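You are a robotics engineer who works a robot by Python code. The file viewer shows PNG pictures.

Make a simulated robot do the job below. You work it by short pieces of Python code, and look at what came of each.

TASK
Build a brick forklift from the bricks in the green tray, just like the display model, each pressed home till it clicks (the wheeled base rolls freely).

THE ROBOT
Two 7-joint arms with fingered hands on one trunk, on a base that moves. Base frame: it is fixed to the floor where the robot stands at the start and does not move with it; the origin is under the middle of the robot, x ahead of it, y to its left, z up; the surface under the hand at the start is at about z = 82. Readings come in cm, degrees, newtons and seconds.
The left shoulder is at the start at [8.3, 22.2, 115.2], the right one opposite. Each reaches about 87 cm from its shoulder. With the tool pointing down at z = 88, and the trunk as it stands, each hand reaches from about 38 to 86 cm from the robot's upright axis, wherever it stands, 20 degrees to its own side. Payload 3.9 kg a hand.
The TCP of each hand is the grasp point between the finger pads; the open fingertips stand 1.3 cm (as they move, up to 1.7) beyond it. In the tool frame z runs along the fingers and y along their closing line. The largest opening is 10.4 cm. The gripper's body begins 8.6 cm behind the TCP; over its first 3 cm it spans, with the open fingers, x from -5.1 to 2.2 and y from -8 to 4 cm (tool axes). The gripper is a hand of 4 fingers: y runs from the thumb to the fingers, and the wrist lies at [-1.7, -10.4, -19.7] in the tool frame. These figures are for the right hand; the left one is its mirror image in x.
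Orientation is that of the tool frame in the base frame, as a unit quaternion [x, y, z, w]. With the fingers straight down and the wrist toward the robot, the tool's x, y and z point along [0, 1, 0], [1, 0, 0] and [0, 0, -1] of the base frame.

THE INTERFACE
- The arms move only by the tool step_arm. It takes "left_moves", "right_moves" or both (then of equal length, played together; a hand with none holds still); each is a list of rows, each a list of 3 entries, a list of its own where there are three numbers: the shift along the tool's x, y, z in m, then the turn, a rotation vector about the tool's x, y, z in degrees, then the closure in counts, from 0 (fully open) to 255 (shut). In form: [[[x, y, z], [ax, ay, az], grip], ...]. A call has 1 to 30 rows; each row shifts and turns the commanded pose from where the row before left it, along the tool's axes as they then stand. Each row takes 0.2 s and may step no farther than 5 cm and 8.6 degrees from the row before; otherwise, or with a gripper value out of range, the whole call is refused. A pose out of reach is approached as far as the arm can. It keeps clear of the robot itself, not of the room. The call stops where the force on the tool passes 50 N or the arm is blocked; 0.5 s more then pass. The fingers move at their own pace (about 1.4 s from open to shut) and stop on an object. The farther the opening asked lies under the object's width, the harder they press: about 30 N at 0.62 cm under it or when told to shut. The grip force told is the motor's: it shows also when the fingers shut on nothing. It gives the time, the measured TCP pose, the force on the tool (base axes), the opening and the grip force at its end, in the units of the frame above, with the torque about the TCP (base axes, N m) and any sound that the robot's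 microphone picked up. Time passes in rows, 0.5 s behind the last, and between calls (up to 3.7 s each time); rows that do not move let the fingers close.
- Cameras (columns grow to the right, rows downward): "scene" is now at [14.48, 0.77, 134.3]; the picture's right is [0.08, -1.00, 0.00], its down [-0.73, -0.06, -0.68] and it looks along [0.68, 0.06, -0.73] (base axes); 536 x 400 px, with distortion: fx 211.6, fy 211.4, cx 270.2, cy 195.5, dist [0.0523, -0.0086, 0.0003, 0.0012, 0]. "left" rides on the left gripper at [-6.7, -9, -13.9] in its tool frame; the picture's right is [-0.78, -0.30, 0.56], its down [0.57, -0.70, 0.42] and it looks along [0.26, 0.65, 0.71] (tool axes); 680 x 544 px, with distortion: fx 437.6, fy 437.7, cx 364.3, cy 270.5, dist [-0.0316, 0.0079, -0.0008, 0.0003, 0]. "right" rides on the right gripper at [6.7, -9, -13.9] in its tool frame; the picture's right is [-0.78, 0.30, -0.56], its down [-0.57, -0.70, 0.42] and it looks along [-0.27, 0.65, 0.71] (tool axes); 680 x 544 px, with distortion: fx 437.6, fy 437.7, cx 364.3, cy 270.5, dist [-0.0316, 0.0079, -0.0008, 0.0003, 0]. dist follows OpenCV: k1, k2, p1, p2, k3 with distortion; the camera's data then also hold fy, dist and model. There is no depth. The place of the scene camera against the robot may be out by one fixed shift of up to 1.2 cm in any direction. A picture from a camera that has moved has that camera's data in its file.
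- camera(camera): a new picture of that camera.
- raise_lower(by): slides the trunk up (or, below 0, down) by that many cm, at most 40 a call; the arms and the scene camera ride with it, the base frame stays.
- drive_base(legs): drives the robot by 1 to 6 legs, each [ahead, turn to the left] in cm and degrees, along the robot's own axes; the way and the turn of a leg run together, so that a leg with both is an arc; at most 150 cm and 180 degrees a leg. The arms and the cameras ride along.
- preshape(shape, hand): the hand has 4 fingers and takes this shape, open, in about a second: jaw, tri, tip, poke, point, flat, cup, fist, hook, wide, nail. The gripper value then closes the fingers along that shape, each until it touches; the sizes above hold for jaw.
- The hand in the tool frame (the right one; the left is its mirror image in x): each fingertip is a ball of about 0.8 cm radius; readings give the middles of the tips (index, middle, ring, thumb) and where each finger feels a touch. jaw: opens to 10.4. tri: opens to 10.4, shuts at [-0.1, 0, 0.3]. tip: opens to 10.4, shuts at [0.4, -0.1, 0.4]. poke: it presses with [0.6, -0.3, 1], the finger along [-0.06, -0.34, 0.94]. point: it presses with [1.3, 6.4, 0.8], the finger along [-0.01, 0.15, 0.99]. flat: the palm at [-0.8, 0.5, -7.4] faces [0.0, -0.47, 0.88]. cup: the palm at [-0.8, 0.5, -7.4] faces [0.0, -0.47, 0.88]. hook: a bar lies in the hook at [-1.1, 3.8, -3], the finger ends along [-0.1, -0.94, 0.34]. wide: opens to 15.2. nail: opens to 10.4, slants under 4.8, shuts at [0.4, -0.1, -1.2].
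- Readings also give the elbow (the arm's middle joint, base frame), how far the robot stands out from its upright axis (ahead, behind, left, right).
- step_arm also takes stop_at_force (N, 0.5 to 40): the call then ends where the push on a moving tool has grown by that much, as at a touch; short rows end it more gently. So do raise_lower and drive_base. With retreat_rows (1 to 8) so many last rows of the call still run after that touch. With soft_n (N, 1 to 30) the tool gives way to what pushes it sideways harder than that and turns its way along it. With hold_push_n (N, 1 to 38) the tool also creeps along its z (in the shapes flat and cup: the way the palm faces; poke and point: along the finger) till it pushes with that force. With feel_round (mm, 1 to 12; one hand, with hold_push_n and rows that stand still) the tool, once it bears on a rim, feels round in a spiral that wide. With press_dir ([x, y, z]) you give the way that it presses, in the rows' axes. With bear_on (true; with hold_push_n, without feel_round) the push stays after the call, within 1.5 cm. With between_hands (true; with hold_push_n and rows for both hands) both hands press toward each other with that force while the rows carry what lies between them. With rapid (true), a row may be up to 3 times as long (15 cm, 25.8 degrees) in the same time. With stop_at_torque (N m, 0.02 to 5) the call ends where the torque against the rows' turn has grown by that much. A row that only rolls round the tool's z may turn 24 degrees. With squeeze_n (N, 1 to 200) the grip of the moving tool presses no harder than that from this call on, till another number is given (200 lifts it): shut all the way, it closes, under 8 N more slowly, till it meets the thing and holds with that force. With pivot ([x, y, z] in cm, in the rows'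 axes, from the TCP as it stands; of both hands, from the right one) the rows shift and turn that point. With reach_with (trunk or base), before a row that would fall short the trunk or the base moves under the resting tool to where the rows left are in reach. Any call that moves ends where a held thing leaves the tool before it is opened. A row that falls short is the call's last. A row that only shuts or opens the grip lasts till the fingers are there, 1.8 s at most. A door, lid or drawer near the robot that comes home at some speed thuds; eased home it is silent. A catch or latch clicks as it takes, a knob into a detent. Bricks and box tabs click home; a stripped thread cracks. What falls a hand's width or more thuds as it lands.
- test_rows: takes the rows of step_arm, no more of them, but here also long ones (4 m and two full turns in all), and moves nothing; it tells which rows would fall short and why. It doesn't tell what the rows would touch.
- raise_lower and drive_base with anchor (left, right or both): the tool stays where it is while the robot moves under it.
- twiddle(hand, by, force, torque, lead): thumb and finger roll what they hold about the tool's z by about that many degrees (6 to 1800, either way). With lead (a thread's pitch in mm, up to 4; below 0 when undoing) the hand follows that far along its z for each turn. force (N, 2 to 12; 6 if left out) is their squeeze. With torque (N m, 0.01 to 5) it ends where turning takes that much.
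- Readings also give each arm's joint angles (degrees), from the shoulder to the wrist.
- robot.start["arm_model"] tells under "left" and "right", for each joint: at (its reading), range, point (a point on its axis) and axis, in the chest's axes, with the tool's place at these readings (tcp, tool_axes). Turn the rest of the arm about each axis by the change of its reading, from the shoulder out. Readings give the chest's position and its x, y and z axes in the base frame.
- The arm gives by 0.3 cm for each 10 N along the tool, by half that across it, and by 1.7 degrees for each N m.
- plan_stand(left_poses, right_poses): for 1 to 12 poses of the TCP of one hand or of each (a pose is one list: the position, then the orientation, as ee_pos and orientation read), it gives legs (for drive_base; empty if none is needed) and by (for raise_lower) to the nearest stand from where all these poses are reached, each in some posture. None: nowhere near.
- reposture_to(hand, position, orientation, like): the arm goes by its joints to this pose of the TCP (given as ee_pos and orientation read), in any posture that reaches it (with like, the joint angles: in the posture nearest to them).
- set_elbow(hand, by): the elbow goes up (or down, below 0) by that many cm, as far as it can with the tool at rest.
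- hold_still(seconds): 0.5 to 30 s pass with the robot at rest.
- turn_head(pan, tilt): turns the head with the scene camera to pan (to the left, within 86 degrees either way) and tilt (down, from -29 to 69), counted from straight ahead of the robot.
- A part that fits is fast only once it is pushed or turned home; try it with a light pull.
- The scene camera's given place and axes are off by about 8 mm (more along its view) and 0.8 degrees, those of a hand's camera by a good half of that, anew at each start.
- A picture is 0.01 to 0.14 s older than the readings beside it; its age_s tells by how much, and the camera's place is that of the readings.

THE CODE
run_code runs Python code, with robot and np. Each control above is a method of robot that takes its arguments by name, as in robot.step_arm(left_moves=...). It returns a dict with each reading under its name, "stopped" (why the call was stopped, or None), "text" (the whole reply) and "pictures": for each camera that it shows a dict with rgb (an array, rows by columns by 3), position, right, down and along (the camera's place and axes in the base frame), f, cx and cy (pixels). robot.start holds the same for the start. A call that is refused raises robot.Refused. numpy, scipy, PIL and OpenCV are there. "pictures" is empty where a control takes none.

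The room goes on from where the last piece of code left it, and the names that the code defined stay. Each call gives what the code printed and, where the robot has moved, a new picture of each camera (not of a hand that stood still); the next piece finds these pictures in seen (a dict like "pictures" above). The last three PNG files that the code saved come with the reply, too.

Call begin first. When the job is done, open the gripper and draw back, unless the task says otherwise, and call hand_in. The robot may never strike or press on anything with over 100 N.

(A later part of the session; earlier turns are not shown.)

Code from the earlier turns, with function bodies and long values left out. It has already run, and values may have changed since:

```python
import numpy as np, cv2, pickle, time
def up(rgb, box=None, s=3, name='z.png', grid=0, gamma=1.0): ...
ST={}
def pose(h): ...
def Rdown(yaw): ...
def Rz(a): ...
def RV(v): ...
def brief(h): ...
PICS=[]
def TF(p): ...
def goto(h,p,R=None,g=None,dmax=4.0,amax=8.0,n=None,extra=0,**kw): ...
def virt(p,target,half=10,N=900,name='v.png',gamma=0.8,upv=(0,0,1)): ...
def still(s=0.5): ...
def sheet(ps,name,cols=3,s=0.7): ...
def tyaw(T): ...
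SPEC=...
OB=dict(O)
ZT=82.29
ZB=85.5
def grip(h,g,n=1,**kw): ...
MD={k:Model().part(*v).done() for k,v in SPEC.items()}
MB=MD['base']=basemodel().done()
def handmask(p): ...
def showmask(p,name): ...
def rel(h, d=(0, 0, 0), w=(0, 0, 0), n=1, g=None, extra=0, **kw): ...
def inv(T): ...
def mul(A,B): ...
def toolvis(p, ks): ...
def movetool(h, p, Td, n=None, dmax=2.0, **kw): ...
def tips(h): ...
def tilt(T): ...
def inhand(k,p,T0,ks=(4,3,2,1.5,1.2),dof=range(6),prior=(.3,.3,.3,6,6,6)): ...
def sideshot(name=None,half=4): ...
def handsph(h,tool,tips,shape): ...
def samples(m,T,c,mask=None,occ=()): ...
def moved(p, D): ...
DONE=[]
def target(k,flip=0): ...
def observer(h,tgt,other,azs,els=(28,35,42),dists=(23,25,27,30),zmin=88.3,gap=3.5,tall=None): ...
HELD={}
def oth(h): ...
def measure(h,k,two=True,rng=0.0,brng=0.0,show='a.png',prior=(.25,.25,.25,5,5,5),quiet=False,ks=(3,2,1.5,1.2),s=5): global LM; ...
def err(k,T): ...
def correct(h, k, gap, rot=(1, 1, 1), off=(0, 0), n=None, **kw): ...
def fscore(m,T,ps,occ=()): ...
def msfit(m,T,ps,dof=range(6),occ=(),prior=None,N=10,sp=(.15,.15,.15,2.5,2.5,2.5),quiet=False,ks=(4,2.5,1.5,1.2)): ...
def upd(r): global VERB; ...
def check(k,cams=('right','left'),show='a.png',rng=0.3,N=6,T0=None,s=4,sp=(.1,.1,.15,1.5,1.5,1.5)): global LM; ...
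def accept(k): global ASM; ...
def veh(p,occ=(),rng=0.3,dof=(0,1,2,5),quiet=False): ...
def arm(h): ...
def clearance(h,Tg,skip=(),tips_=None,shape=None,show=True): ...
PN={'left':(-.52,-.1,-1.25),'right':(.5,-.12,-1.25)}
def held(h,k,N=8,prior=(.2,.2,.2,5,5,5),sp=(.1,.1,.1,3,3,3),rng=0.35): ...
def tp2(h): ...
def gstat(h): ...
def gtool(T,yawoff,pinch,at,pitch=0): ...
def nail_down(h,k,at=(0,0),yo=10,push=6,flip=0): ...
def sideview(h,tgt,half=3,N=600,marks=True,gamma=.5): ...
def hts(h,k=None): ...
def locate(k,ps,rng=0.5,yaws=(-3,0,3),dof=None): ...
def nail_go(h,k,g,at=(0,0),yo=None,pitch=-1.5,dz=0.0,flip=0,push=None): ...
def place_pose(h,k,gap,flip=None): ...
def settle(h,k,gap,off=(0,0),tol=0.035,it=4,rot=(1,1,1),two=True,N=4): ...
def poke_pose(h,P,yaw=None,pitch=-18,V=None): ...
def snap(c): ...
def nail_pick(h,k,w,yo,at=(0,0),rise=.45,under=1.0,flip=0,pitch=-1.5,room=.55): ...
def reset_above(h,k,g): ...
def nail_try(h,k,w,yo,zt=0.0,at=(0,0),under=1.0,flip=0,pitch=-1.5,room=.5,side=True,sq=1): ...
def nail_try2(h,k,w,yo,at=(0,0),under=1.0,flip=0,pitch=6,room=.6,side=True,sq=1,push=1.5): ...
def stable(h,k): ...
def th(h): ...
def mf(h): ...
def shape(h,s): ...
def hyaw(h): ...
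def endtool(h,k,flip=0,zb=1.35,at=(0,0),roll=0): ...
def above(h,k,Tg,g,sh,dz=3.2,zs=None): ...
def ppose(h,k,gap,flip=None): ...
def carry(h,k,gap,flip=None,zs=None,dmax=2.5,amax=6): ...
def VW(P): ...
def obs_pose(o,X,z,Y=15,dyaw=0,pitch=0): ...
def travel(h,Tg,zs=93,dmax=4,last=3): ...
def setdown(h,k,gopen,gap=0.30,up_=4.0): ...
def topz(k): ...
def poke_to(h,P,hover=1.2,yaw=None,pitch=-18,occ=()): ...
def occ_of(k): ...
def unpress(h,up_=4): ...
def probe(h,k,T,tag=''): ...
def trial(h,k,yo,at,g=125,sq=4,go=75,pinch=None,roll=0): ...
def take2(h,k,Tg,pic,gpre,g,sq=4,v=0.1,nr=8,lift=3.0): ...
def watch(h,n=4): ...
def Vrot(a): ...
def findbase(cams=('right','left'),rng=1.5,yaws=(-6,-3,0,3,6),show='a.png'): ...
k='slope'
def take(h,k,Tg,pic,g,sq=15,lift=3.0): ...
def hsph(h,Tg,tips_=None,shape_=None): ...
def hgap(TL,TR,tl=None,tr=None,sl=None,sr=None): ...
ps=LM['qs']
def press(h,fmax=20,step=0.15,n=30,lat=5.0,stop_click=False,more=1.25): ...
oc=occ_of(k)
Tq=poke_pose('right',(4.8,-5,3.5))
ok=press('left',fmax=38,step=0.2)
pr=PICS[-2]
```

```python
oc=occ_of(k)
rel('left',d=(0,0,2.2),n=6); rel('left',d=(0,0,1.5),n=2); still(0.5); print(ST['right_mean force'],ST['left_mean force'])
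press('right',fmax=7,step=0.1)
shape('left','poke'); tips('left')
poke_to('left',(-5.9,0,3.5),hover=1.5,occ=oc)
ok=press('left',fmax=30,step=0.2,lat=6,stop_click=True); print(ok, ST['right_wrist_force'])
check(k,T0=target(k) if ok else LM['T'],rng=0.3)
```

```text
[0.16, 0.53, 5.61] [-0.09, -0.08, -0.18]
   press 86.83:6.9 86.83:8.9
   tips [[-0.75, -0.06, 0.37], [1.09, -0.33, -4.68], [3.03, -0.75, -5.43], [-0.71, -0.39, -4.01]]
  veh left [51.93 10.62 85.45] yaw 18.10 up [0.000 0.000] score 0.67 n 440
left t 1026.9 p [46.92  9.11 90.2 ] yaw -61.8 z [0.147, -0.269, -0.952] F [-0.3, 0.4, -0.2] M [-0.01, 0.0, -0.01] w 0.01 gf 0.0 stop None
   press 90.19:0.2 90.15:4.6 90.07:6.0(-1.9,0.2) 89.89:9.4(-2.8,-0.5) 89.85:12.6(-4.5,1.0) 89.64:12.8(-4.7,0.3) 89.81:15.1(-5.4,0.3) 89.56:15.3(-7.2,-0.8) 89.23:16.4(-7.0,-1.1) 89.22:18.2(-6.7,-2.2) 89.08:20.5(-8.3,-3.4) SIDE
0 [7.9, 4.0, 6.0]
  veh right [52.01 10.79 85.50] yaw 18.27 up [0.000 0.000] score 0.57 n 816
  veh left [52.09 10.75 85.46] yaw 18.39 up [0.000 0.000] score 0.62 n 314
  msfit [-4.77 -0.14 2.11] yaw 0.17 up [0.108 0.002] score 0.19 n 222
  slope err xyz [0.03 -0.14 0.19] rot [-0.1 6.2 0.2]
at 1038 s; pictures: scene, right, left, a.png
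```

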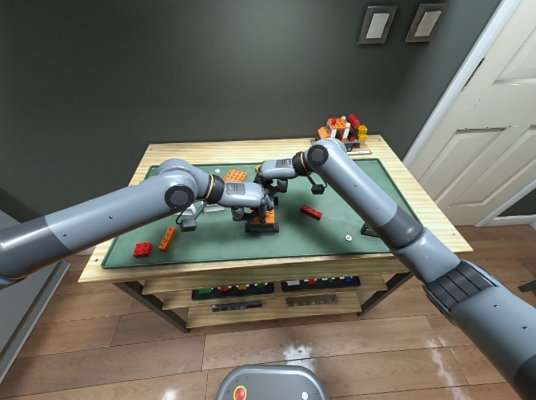

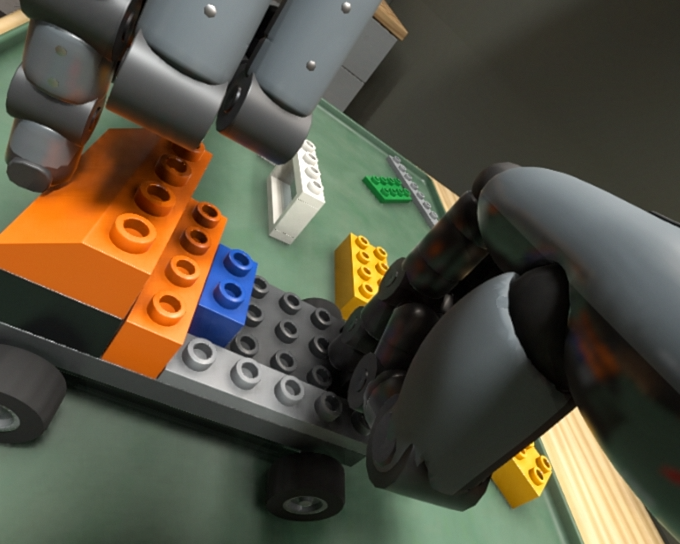

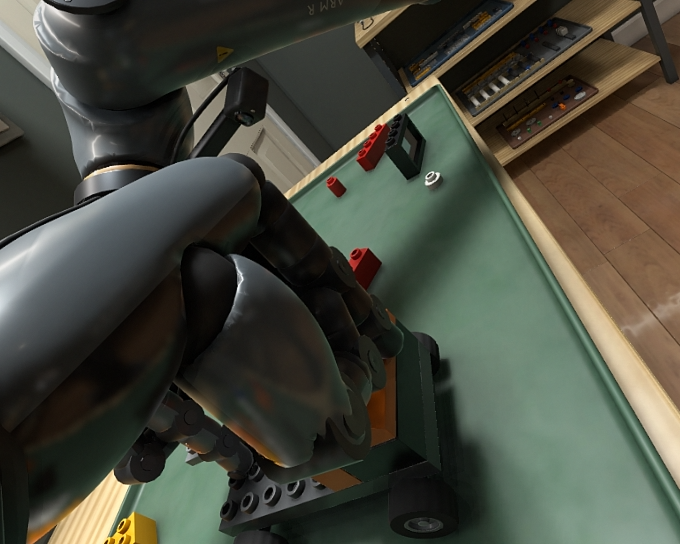

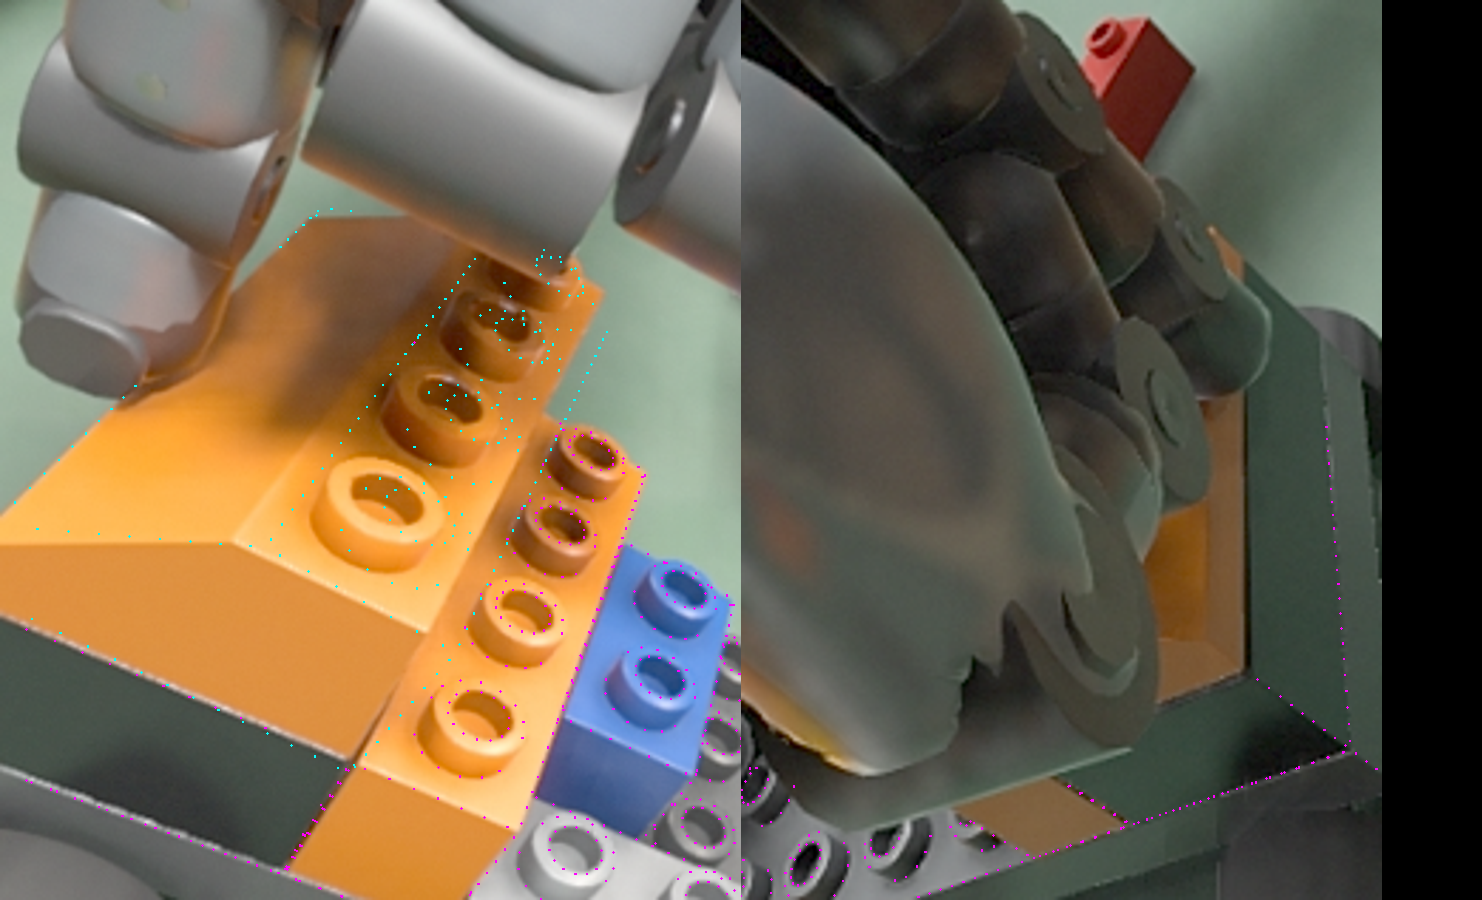

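```python
rel('left',d=(-0.1,-0.05,1.2),n=6); rel('left',d=(0,0,2.0),n=2); still(0.5); print(ST['right_mean force'],ST['left_mean force'])
check(k,T0=target(k),rng=0.3,show=None)
oc=occ_of(k)
poke_to('left',(-4.4,0,topz(k)+0.45),hover=1.2,occ=oc)
ok=press('left',fmax=32,step=0.2,lat=6); print(ok, ST['right_wrist_force'])
rel('left',d=(0,0,2),n=6); rel('left',d=(0,0,2),n=2); still(0.5)
check(k,T0=target(k),rng=0.3)
```

```text
[-0.34, 0.34, 8.52] [-0.1, 0.58, 0.44]
  veh right [51.91 10.71 85.59] yaw 18.24 up [0.000 0.000] score 0.62 n 753
  veh left [51.89 10.70 85.47] yaw 18.38 up [0.000 0.000] score 0.65 n 414
  msfit [-4.76 0.01 1.96] yaw -0.09 up [-0.024 -0.021] score 0.58 n 363
  slope err xyz [0.04 0.01 0.04] rot [1.2 -1.3 -0.1]
  veh left [52.02 10.64 85.53] yaw 18.24 up [0.000 0.000] score 0.65 n 398
left t 1044.5 p [48.39  9.73 91.04] yaw -61.4 z [0.144, -0.277, -0.95] F [0.0, -0.5, -0.3] M [0.02, -0.04, -0.04] w 0.01 gf 0.1 stop None
   press 90.90:3.0 90.89:6.2 90.88:9.9 90.87:13.2(-2.0,1.2) 90.87:16.0(-1.9,1.2) 90.90:18.5(-2.5,3.1) 90.78:21.7(-2.0,4.4) 90.73:25.5(-4.0,5.1) 90.71:29.8(-3.5,6.1) 90.74:32.4(-4.4,5.1)
0 [2.8, 0.4, 5.6]
   >> ['heard: click']
   >> ['heard: pop']
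  veh right [51.86 10.67 85.58] yaw 18.41 up [0.000 0.000] score 0.61 n 755
  veh left [51.95 10.65 85.37] yaw 18.49 up [0.000 0.000] score 0.66 n 520
  msfit [-4.78 0.01 1.92] yaw -0.06 up [-0.008 -0.004] score 0.66 n 474
  slope err xyz [0.02 0.01 -0.00] rot [0.2 -0.5 -0.1]
at 1057 s; pictures: scene, left, a.png
```

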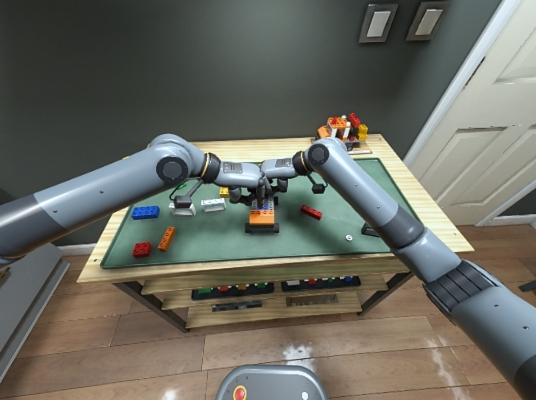

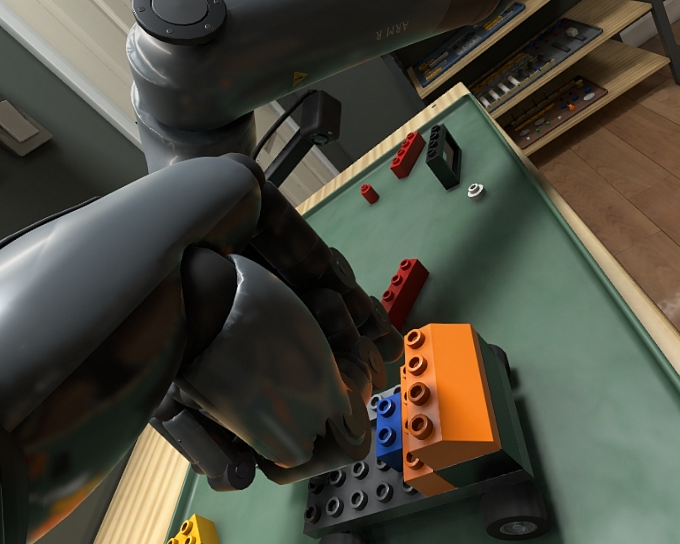

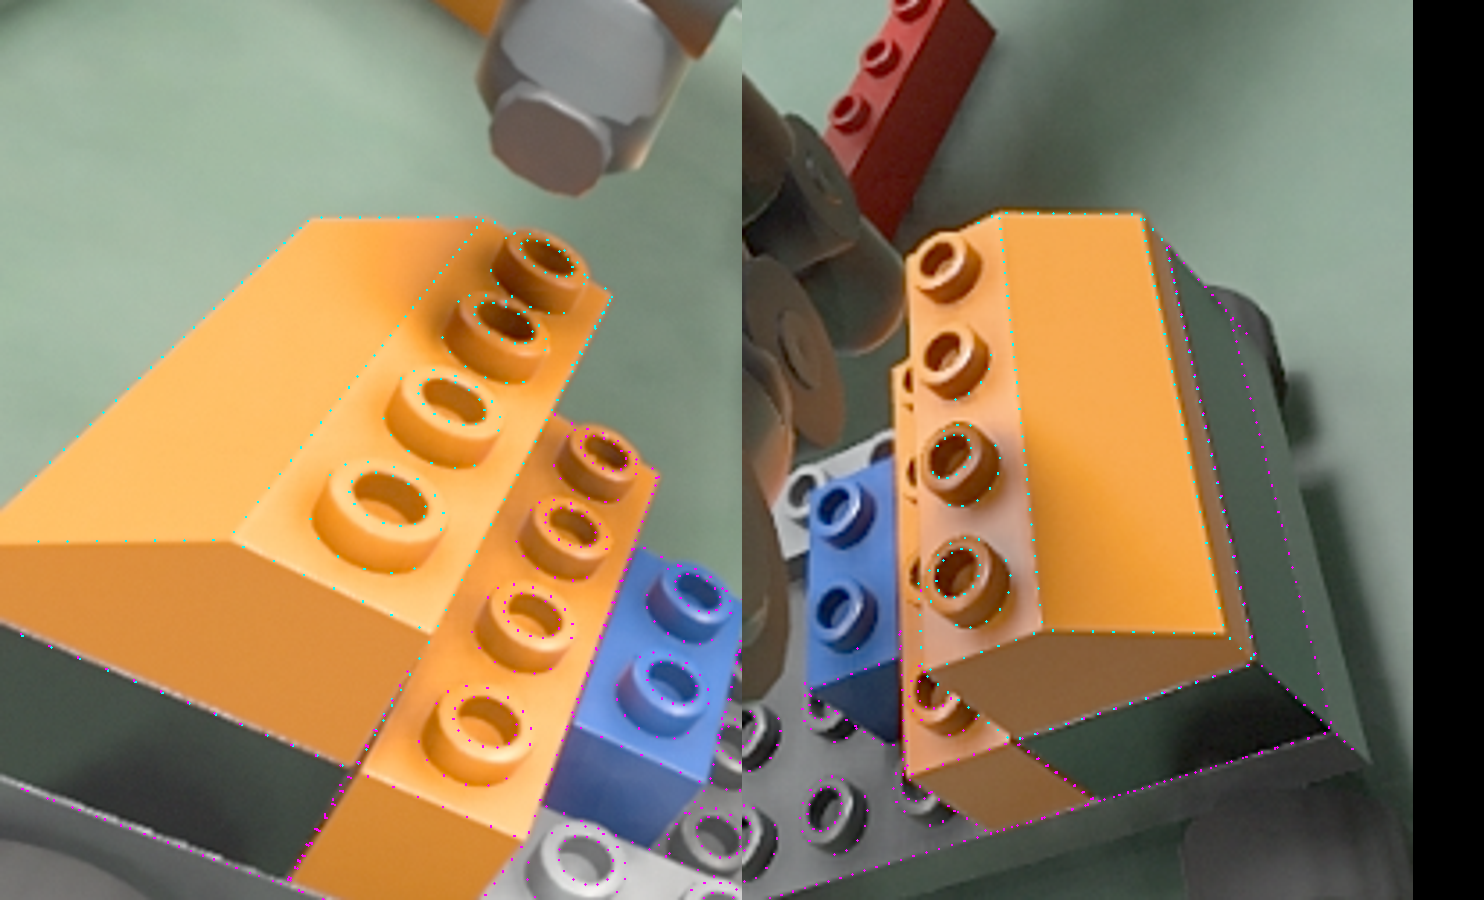

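```python
print(ST['right_mean force'])
for i in range(4):
    still(0.5); print(ST['right_moment'],ST['last'].get('right_touch'))
rel('right',d=(0,0,0.8),n=4); rel('right',d=(0,0,1.0),n=2); 
Tq=poke_pose('right',(1.0,-7.0,0.0),pitch=-25); clearance('right',Tq)
Tm=poke_pose('right',(3.0,-7.0,1.8),pitch=-22); goto('right',Tm[0],Tm[1],dmax=2); goto('right',Tq[0],Tq[1],dmax=2)
Tq=poke_pose('left',(1.0,7.0,1.5),pitch=-25); clearance('left',Tq)
Tm=poke_pose('left',(1.0,7.0,7),pitch=-22); goto('left',Tm[0],Tm[1],dmax=2); goto('left',Tq[0],Tq[1],dmax=2); still(0.5)
def audit(keys=None,cams=('right','left'),rng=0.3,extra=()):
    keys=list(keys or DONE); I=(np.zeros(3),np.eye(3)); qs=[]; allk=list(dict.fromkeys(DONE+keys+list(extra)))
    for c in cams:
        p=snap(c); V=veh(p,rng=rng,occ=[(MD[j],mul(OB['base'],target(j))) for j in allk if j not in DONE]); qs.append(moved(p,inv(V))); 
    OB['base']=(np.r_[V[0][:2],ZB],V[1])
    for kk in keys:
        oc=[(MD[j],target(j)) for j in allk if j!=kk]+[(MB,I)]
        dof=range(5) if SPEC[kk][0]=='round' else range(6)
        T=msfit(MD[kk],target(kk),qs,dof=dof,occ=oc,prior=(.3,.3,.3,5,5,5)[:len(dof)],N=4,quiet=True,sp=(.06,.06,.1,1,1,1)); E=err(kk,T); s,n=fscore(MD[kk],T,qs,oc)
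        print('  %-9s'%kk,E[0].round(2),E[1].round(1),'score %.2f n %d'%(s,n))
    return qs
qs=audit(DONE+['slope'])
sheet([virt(PICS[-2],VW((-3,-3.2,1.5)),half=4.5,N=800,name=None,gamma=.55),virt(PICS[-1],VW((-3,3.2,1.5)),half=4.5,N=800,name=None,gamma=.55)],'b.png',2,1)
```

```text
[0.21, -0.56, 8.89]
[0.06, 0.05, 0.02] [[0.62, 0.7, 1.1], None, None, None]
[0.07, 0.04, 0.0] [[0.62, 0.65, 1.12], None, None, None]
[0.11, 0.06, 0.02] [[0.6, 0.75, 1.1], None, None, None]
[0.09, 0.09, 0.0] [[0.65, 0.69, 1.0], None, None, None]
   clear [(1.73, 'base'), (2.65, '*forkC'), (3.31, '*orangeR')]
   clear [(2.49, 'base'), (3.53, '*orangeR'), (3.75, 'winB')]
  veh right [51.90 10.65 85.54] yaw 18.29 up [0.000 0.000] score 0.55 n 658
  veh left [52.06 10.62 85.50] yaw 18.54 up [0.000 0.000] score 0.62 n 635
  blue12    [-0.03  0.01  0.  ] [-0.3  0.4 -0.2] score 0.68 n 206
  forkC     [-0.   -0.01 -0.  ] [-0.5 -0.   0. ] score 0.66 n 180
  orangeR   [-0.05  0.02  0.01] [-0.1  2.  -0. ] score 0.69 n 281
  black24   [0.18 0.1  0.04] [ 0.7  0.8 -3.3] score 0.50 n 163
  slope     [0.   0.02 0.01] [ 0.3 -0.4 -0. ] score 0.62 n 571
at 1067 s; pictures: scene, right, left, b.png
```

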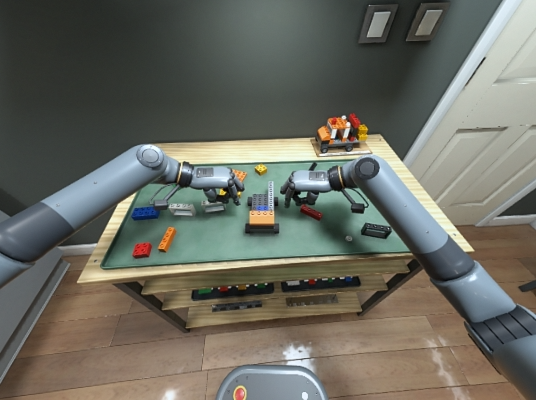

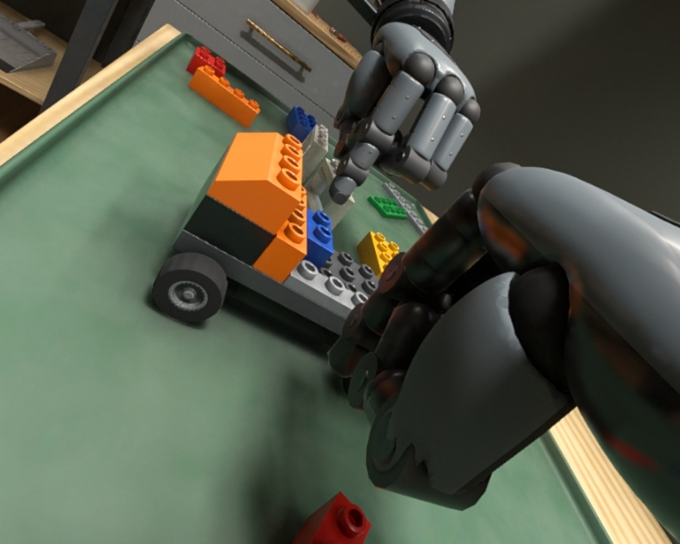

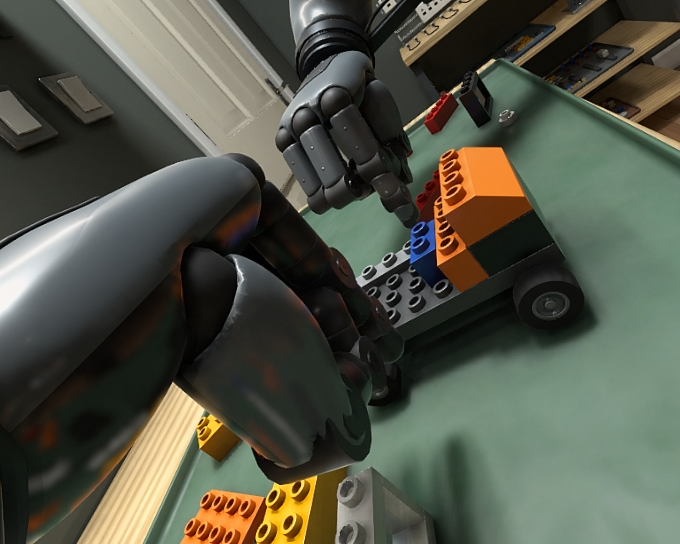

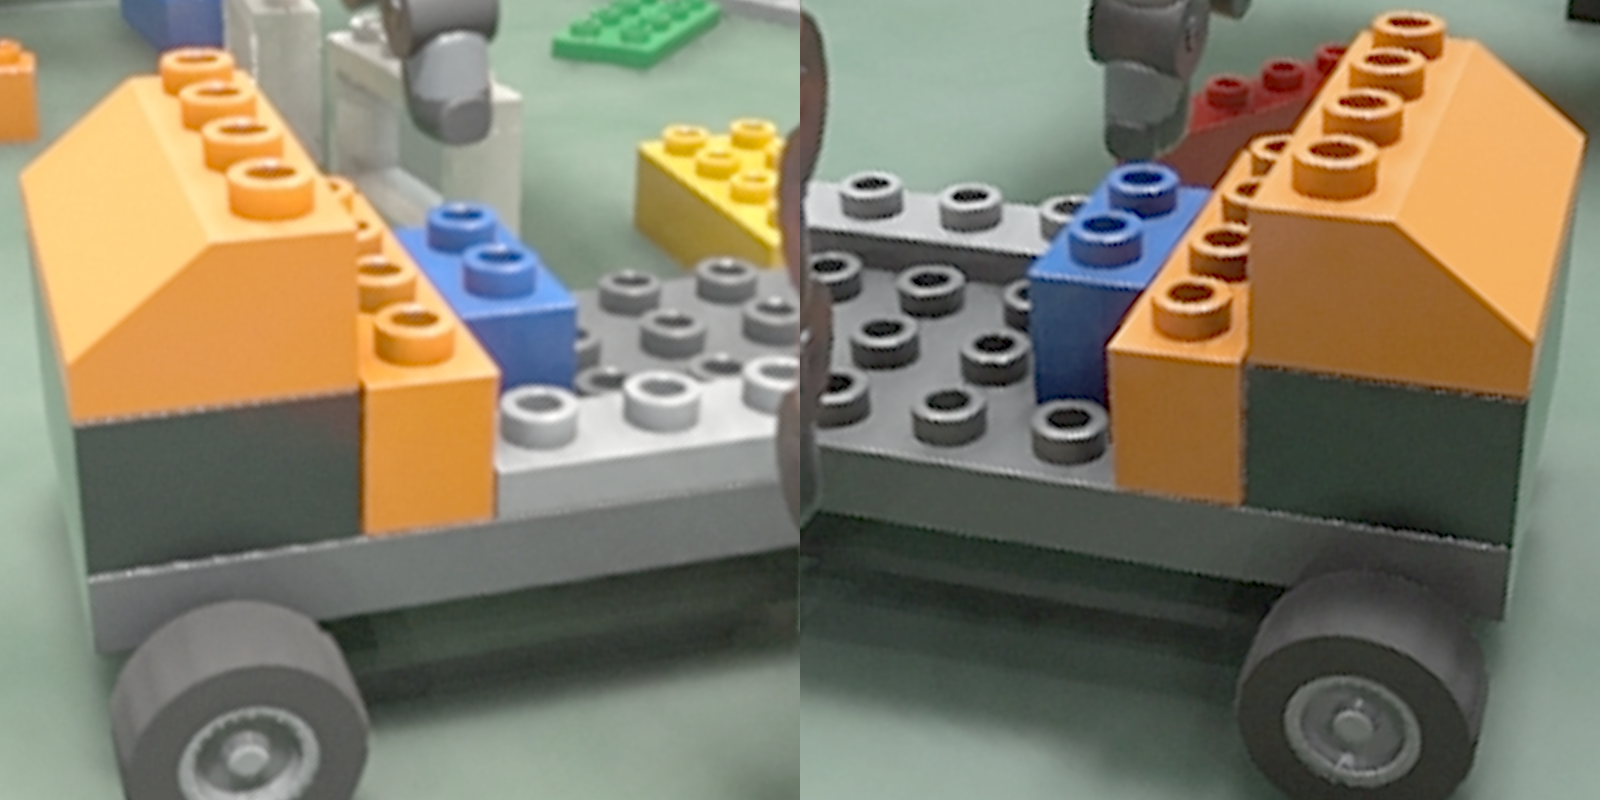

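```python
accept('slope')
def poke_pose(h,P,yaw=None,pitch=-18,V=None,roll=0):
    V=V or OB['base']; 
    yaw=(80 if h=='right' else -80) if yaw is None else yaw
    R=V[1]@RV([0,roll,0])@Rdown(yaw)@RV([pitch,0,0])
    return V[0]+V[1]@np.asarray(P,float)+[0,0,0.8]-R@np.array(ST[h+'_fingertips'][0]),R
def poke_to(h,P,hover=1.2,yaw=None,pitch=-18,occ=(),roll=0,zs=None):
    if ST[h+'_shape']!='poke': shape(h,'poke')
    Tg=poke_pose(h,np.asarray(P,float)+[0,0,hover],yaw=yaw,pitch=pitch,roll=roll)
    p,R=pose(h); z=max(Tg[0][2]+0.5,zs or 0)
    if p[2]<z: rel(h,d=(0,0,z+0.3-p[2]),n=2); p,R=pose(h)
    goto(h,np.r_[Tg[0][:2],p[2]],Tg[1],dmax=3); goto(h,Tg[0],Tg[1],dmax=1.5); still(0.5)
    pic=snap(h); V=veh(pic,occ=occ,rng=0.3); V=(np.r_[V[0][:2],ZB],V[1])
    movetool(h,pic,poke_pose(h,np.asarray(P,float)+[0,0,0.15],yaw=yaw,pitch=pitch,V=V,roll=roll),dmax=0.6,stop_at_force=4); still(0.5); brief(h)
rel('left',d=VW((0,3,2))-VW((0,0,0)),n=2)
print(TF(poke_pose('right',(-2.35,0,2.25),roll=12)[0])); clearance('right',poke_pose('right',(-2.35,0,2.25),roll=12))
poke_to('right',(-2.35,0,2.3),hover=2.5,roll=12,yaw=88)
ok=press('right',fmax=22,step=0.18)
unpress('right',3.5)
Tq=poke_pose('right',(1.0,-7.0,0.0),pitch=-25); goto('right',Tq[0]+[0,0,5],Tq[1],dmax=3); goto('right',Tq[0],Tq[1],dmax=2); still(0.5)
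qs=audit(['orangeR','slope','blue12'])
```

```text
done: ['blue12', 'forkC', 'orangeR', 'black24', 'slope']
[50.89 -8.27 88.71]
   clear [(0.01, '*slope'), (0.09, '*orangeR'), (0.35, '*blue12')]
  veh right [51.93 10.61 85.52] yaw 18.28 up [0.000 0.000] score 0.65 n 917
right t 1072.3 p [50.44 10.08 88.95] yaw 102.4 z [-0.269, 0.238, -0.933] F [0.1, -0.6, -0.2] M [-0.02, 0.01, -0.03] w 0.0 gf 0.0 stop None
   press 88.79:1.8 88.64:2.9 88.63:6.3 88.62:9.2 88.72:12.4(0.9,-1.7) 88.73:15.4(1.0,-1.9) 88.63:18.5(0.4,-2.1) 88.61:21.4(1.0,-2.9) 88.61:23.4(1.2,-3.8)
  veh right [51.51 10.56 85.60] yaw 18.24 up [0.000 0.000] score 0.60 n 1023
  veh left [51.51 10.36 85.51] yaw 18.68 up [0.000 0.000] score 0.66 n 1158
  orangeR   [-0.04  0.03  0.  ] [-0.   0.9 -0.1] score 0.69 n 308
  slope     [0.01 0.02 0.02] [ 0.5 -0.7 -0. ] score 0.67 n 572
  blue12    [-0.06  0.04  0.01] [-0.1  1.6 -0.3] score 0.62 n 211
at 1085 s; pictures: scene, left
```

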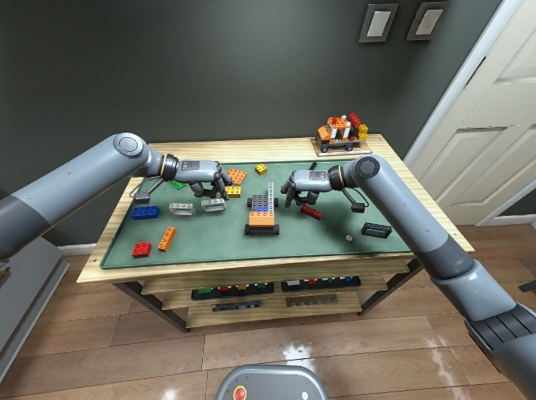

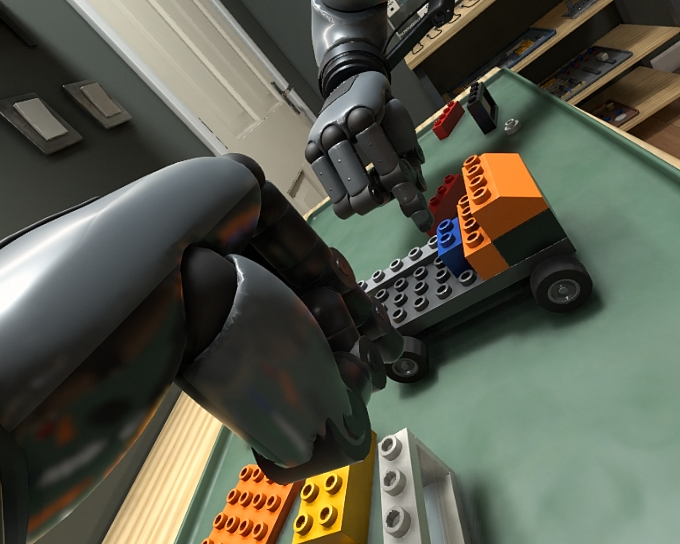

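```python
def unpress(h,up_=3.5,step=0.2):
    log=[]
    for i in range(12):
        rel(h,d=(0,0,step),extra=2); F=ST[h+'_mean force']; log.append('%.1f'%F[2]+('*' if 'heard' in ST['text'] else ''))
        if F[2]<0.8: break
    print('   unload',' '.join(log))
    rel(h,d=(0,0,0.6),n=2); rel(h,d=(0,0,up_-0.6),n=3); still(0.5)
Tq=poke_pose('right',(0.0,-11.0,2.0),pitch=-22); goto('right',Tq[0],Tq[1],dmax=3)
poke_to('left',(-4.1,0,topz('slope')+0.4),hover=1.2,zs=92.5)
ok=press('left',fmax=22,step=0.18)
unpress('left'); still(3)
qs=audit(['slope','black24'])
```

```text
veh left [51.54 10.46 85.50] yaw 18.49 up [0.000 0.000] score 0.70 n 688
left t 1089.7 p [48.22  9.57 90.88] yaw -61.4 z [0.148, -0.27, -0.951] F [0.1, 0.4, -0.3] M [0.01, -0.02, -0.02] w 0.01 gf 0.1 stop None
   >> ['heard: click']
   press 90.78:2.6 90.83:6.2 90.96:9.2(0.3,-1.6) 90.85:13.0 90.85:14.4 CLICK 90.80:17.8 90.75:21.4 90.86:24.7(0.9,-2.0)
   unload 21.0 14.3 10.3 7.3 4.2 1.5 0.6
  veh right [51.29 10.56 85.41] yaw 18.27 up [0.000 0.000] score 0.56 n 1074
  veh left [51.43 10.47 85.49] yaw 18.28 up [0.000 0.000] score 0.70 n 1047
  slope     [0.01 0.01 0.  ] [ 0.1 -0.4  0. ] score 0.67 n 585
  black24   [-0.   -0.02 -0.01] [-0.3  0.4 -0.1] score 0.59 n 240
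at 1109 s; pictures: scene, right, left
```

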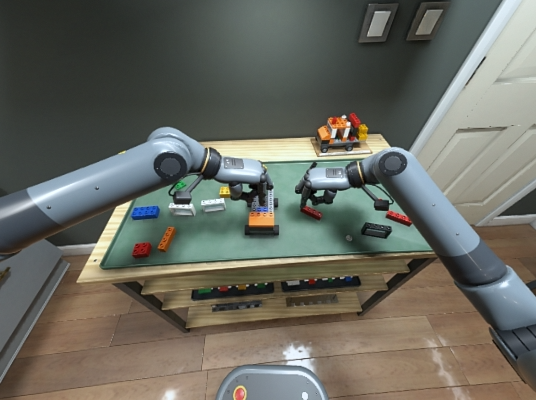

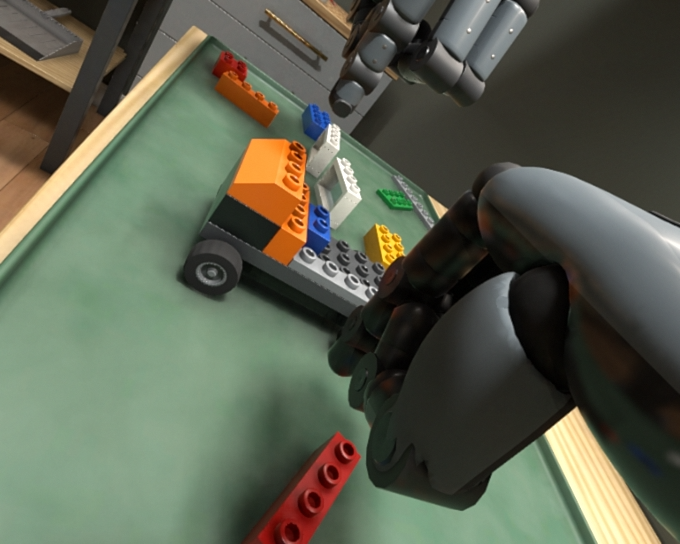

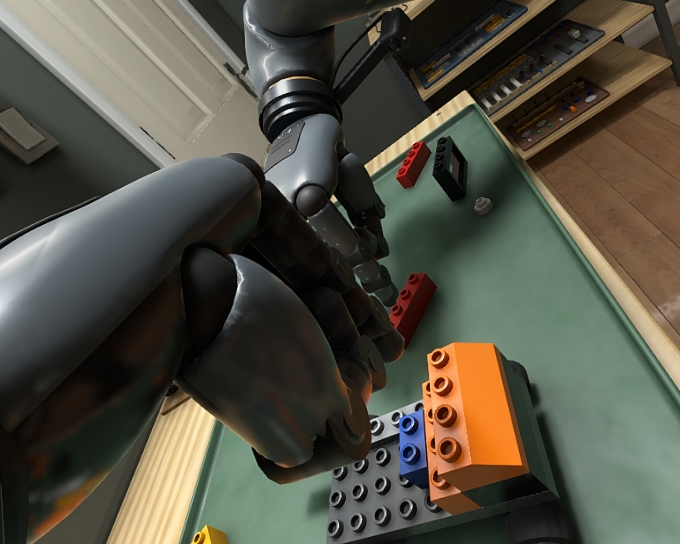

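```python
SND={'click':0,'pop':0}; _upd1=upd
def upd(r):
    t=r.get('text','')
    for l in t.split('\n'):
        if l.startswith('heard'):
            for s in SND: SND[s]+=l.count(s)
    return _upd1(r)
SND['click']=7; SND['pop']=2
h='left';k='green'
R=Rdown(-26+7.5)
travel(h,(np.array([56.5,34.5,87.5]),R),zs=94)
shape(h,'nail'); grip(h,182); tips(h)
for pt in (4,-4,0):
    goto(h,[56.5,34.5,ZT+1.0],R@RV([pt,0,0]),dmax=2); rel(h,d=(0,0,-2),n=20,stop_at_force=1.5); still(0.5)
    print(pt,'tcp %.2f'%(pose(h)[0][2]-ZT),th(h),ST[h+'_mean force'],ST['last'].get(h+'_touch'),ST[h+'_fingertips'][0],ST[h+'_fingertips'][3])
rel(h,d=(0,0,3),n=2)
```

```text
tips [[-0.87, 2.03, -1.26], [1.12, -0.42, -4.63], [3.03, -0.75, -5.43], [-0.15, -2.26, -1.45]]
   >> ["stopped in row 20 (left hand): the force on the tool changed by as much as was asked; the commanded pose now lies on the row's line, as far along as the tool got"]
4 tcp -0.29 [0.79 4.32 5.17 1.16] [0.74, -0.53, 3.7] None [-0.9, 2.07, -1.22] [-0.05, -2.39, -1.29]
-4 tcp -0.34 [0.95 4.25 5.04 0.93] [-6.92, 3.09, 15.47] [None, None, None, [-0.28, -2.58, -0.6]] [-0.97, 2.11, -1.16] [-0.03, -2.37, -1.43]
   >> ["stopped in row 11 (left hand): the force on the tool changed by as much as was asked; the commanded pose now lies on the row's line, as far along as the tool got"]
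0 tcp -0.31 [0.91 4.3  5.11 1.04] [-0.18, -0.35, 2.82] None [-0.89, 2.18, -1.21] [-0.1, -2.42, -1.35]
at 1133 s; pictures: scene, left
```

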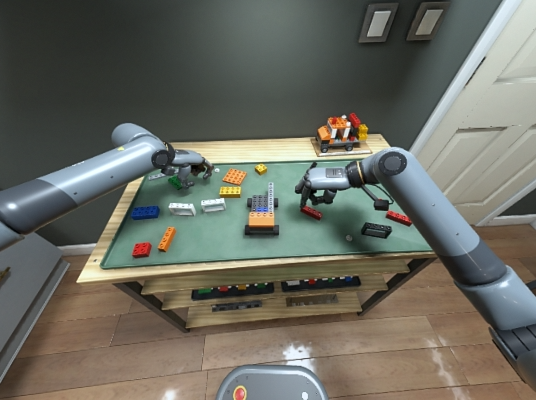

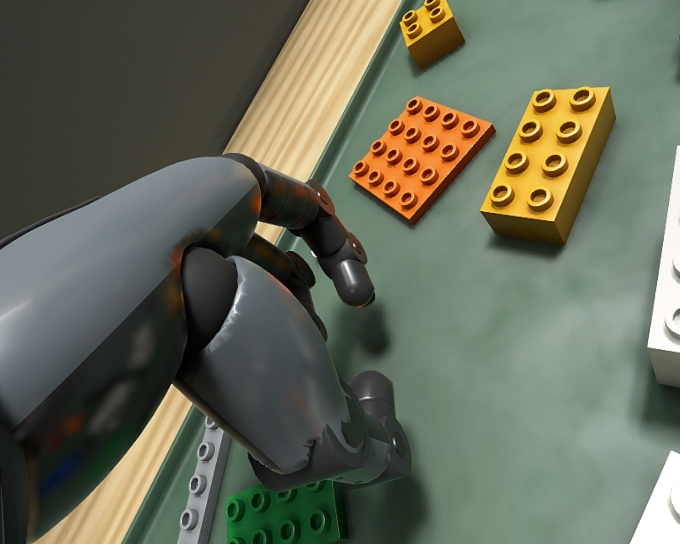

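```python
grip(h,160)
def ntool(h,k,zt,yo=None,pitch=-0.7,at=(0,0),flip=0):
    yo=(7 if h=='left' else -7) if yo is None else yo
    R=Rdown(tyaw(OB[k])+yo+flip)@RV([pitch,0,0]); p=OB[k][0]+OB[k][1]@np.r_[at,0]-R@np.array(PN[h]); p[2]=ZT+zt
    return p,R
Tg=ntool(h,k,0.03); goto(h,Tg[0]+[0,0,3.5],Tg[1]); goto(h,Tg[0]+[0,0,1.8],Tg[1]); still(0.5); pic=snap(h); OB[k]=locate(k,[pic])
Tg=ntool(h,k,0.03); clearance(h,Tg,skip=(k,))
movetool(h,pic,Tg,dmax=0.8,stop_at_force=3); still(0.5); T=probe(h,k,OB[k],'open')
grip(h,235,squeeze_n=9); T=probe(h,k,T,'closed'); watch(h,2); T=probe(h,k,T,'closed')
```

```text
green [55.98 42.60 82.28] yaw -25.89 up [0.000 0.000] score 0.67 n 303
   clear [(1.19, 'forkL'), (4.35, 'rim'), (6.7, 'blue24')]
open tcp 0.05 part z -0.00 up [ 0.   -0.01] s 0.67 idx [ 2.78 -0.28  1.23] th [-2.79  0.03  1.3 ] F [-0.22, 0.14, 0.18] gf 0.0
closed tcp 0.08 part z 0.04 up [ 0.01 -0.02] s 0.69 idx [ 2.01 -0.11  1.15] th [-2.22  0.13  1.24] F [-0.07, 0.02, 0.73] gf 9.3
     F [-0.  -0.1 -1.7] M [ 0. -2. -9.] gf 8.8 w 2.31 [[-0.54, 1.4, -0.52], None, None, [-0.14, -1.79, -0.35]]
     F [-0.1  0.4 -2.2] M [-3. -1. -8.] gf 9.2 w 2.31 [[-0.53, 1.36, -0.49], None, None, [-0.02, -1.82, -0.44]]
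closed tcp 0.09 part z 0.05 up [ 0.01 -0.01] s 0.69 idx [ 2.02 -0.11  1.14] th [-2.17  0.08  1.2 ] F [0.29, -0.21, 2.23] gf 9.2
at 1140 s; pictures: scene, left
```

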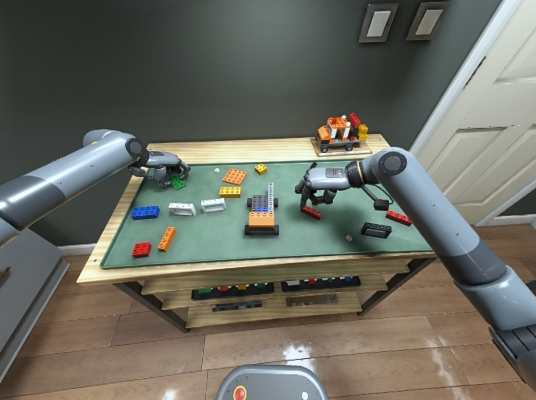

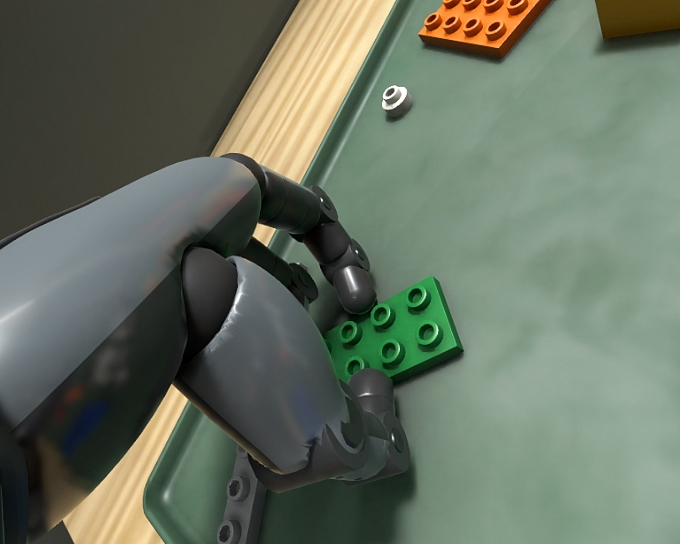

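```python
rel(h,d=(0,0,0.45),n=1,extra=2); T=probe(h,k,T,'up'); watch(h,3); still(3); T=probe(h,k,T,'later')
```

```text
up tcp 0.50 part z 0.31 up [ 0.02 -0.03] s 0.73 idx [ 2.08 -0.12  1.34] th [-2.14  0.16  1.31] F [0.01, -0.31, -0.04] gf 9.2
     F [-0.  -0.1 -0.1] M [ 3. -2.  1.] gf 9.5 w 2.29 [[-0.38, 1.44, -0.45], None, None, [-0.43, -1.79, -0.37]]
     F [ 0.3 -0.4 -0.2] M [ 3. -2. -0.] gf 8.3 w 2.29 [[-0.39, 1.47, -0.42], None, None, [-0.4, -1.8, -0.48]]
     F [-0.1  0.1  0.2] M [-0. -1.  4.] gf 8.8 w 2.29 [[-0.51, 1.36, -0.4], None, None, [-0.42, -1.87, -0.45]]
later tcp 0.50 part z 0.31 up [ 0.02 -0.03] s 0.73 idx [ 2.07 -0.12  1.33] th [-2.14  0.17  1.31] F [-0.12, -0.01, -0.31] gf 9.3
at 1145 s; pictures: scene, left
```

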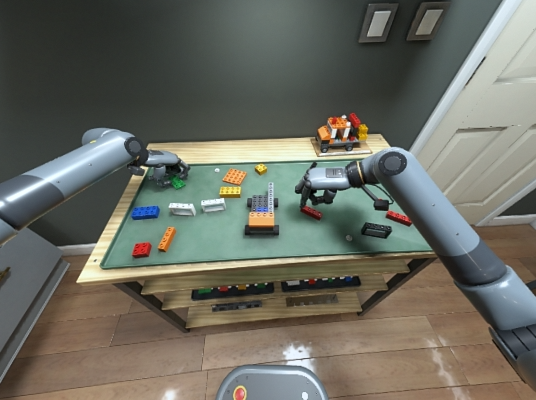

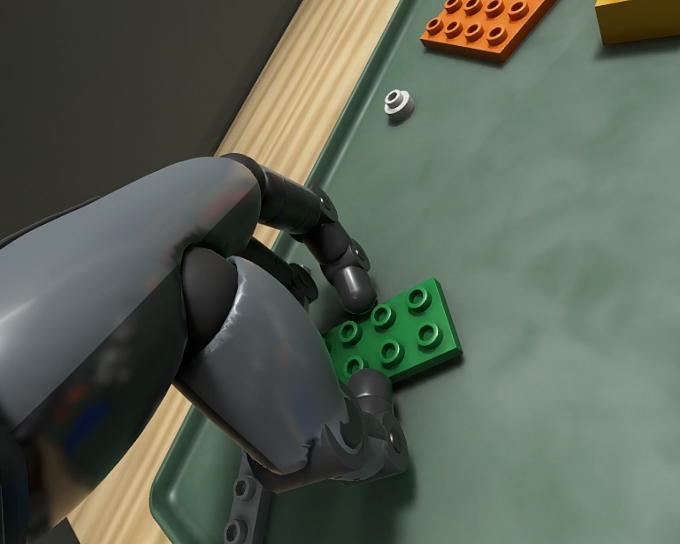

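```python
HELD[h]=mul(inv(pose(h)),T)
travel('right',obs_pose('right',3,4.0,Y=15,dyaw=-15),zs=91)
rel(h,d=(0,0,1.5),n=3); rel(h,d=(0,0,3.4),n=5); gstat(h)
Tg=ppose(h,k,2.2); p,R=pose(h)
mid=np.array([56.8,30,p[2]]); goto(h,mid,Rdown(-45)@RV([-0.7,0,0]),dmax=1.2,amax=3); gstat(h)
if not ST['stopped']:
    goto(h,Tg[0]+Rz(18)@np.array([0.4,0.4,0]),Tg[1],dmax=1.2,amax=3); still(0.5); gstat(h)
    E=measure(h,k,rng=0.4,brng=0.2)
```

```text
g 235 w 2.29 gf 9.7 z 87.62 [[-0.89, 1.87, -1.06], [0.03, -2.16, -1.37]] [[-0.37, 1.44, -0.34], None, None, [-0.44, -1.78, -0.39]] None
   place yaw -64 [54.97 11.49 87.88]
   g 235 w 2.29 gf 9.2 z 87.65 [[-0.89, 1.87, -1.06], [-0.05, -2.16, -1.22]] [[-0.36, 1.32, -0.36], None, None, [-0.29, -1.81, -0.45]] None
   g 235 w 2.29 gf 9.1 z 88.04 [[-0.89, 1.87, -1.06], [0.0, -2.34, -1.25]] [[-0.37, 1.36, -0.31], None, None, [-0.23, -1.83, -0.35]] [-0.2, -0.2, -0.19]
  veh left [51.33 10.44 85.48] yaw 18.18 up [0.000 0.000] score 0.66 n 1108
  veh right [51.31 10.57 85.53] yaw 18.23 up [0.000 0.000] score 0.61 n 1285
  msfit [3.77 0.32 2.33] yaw -89.18 up [-0.001 0.018] score 0.60 n 479
  green err xyz [0.57 0.32 2.33] rot [-1.1 -0.0 0.8] hand [-0.47 -0.21  0.21]
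at 1156 s; pictures: scene, right, left, a.png
```

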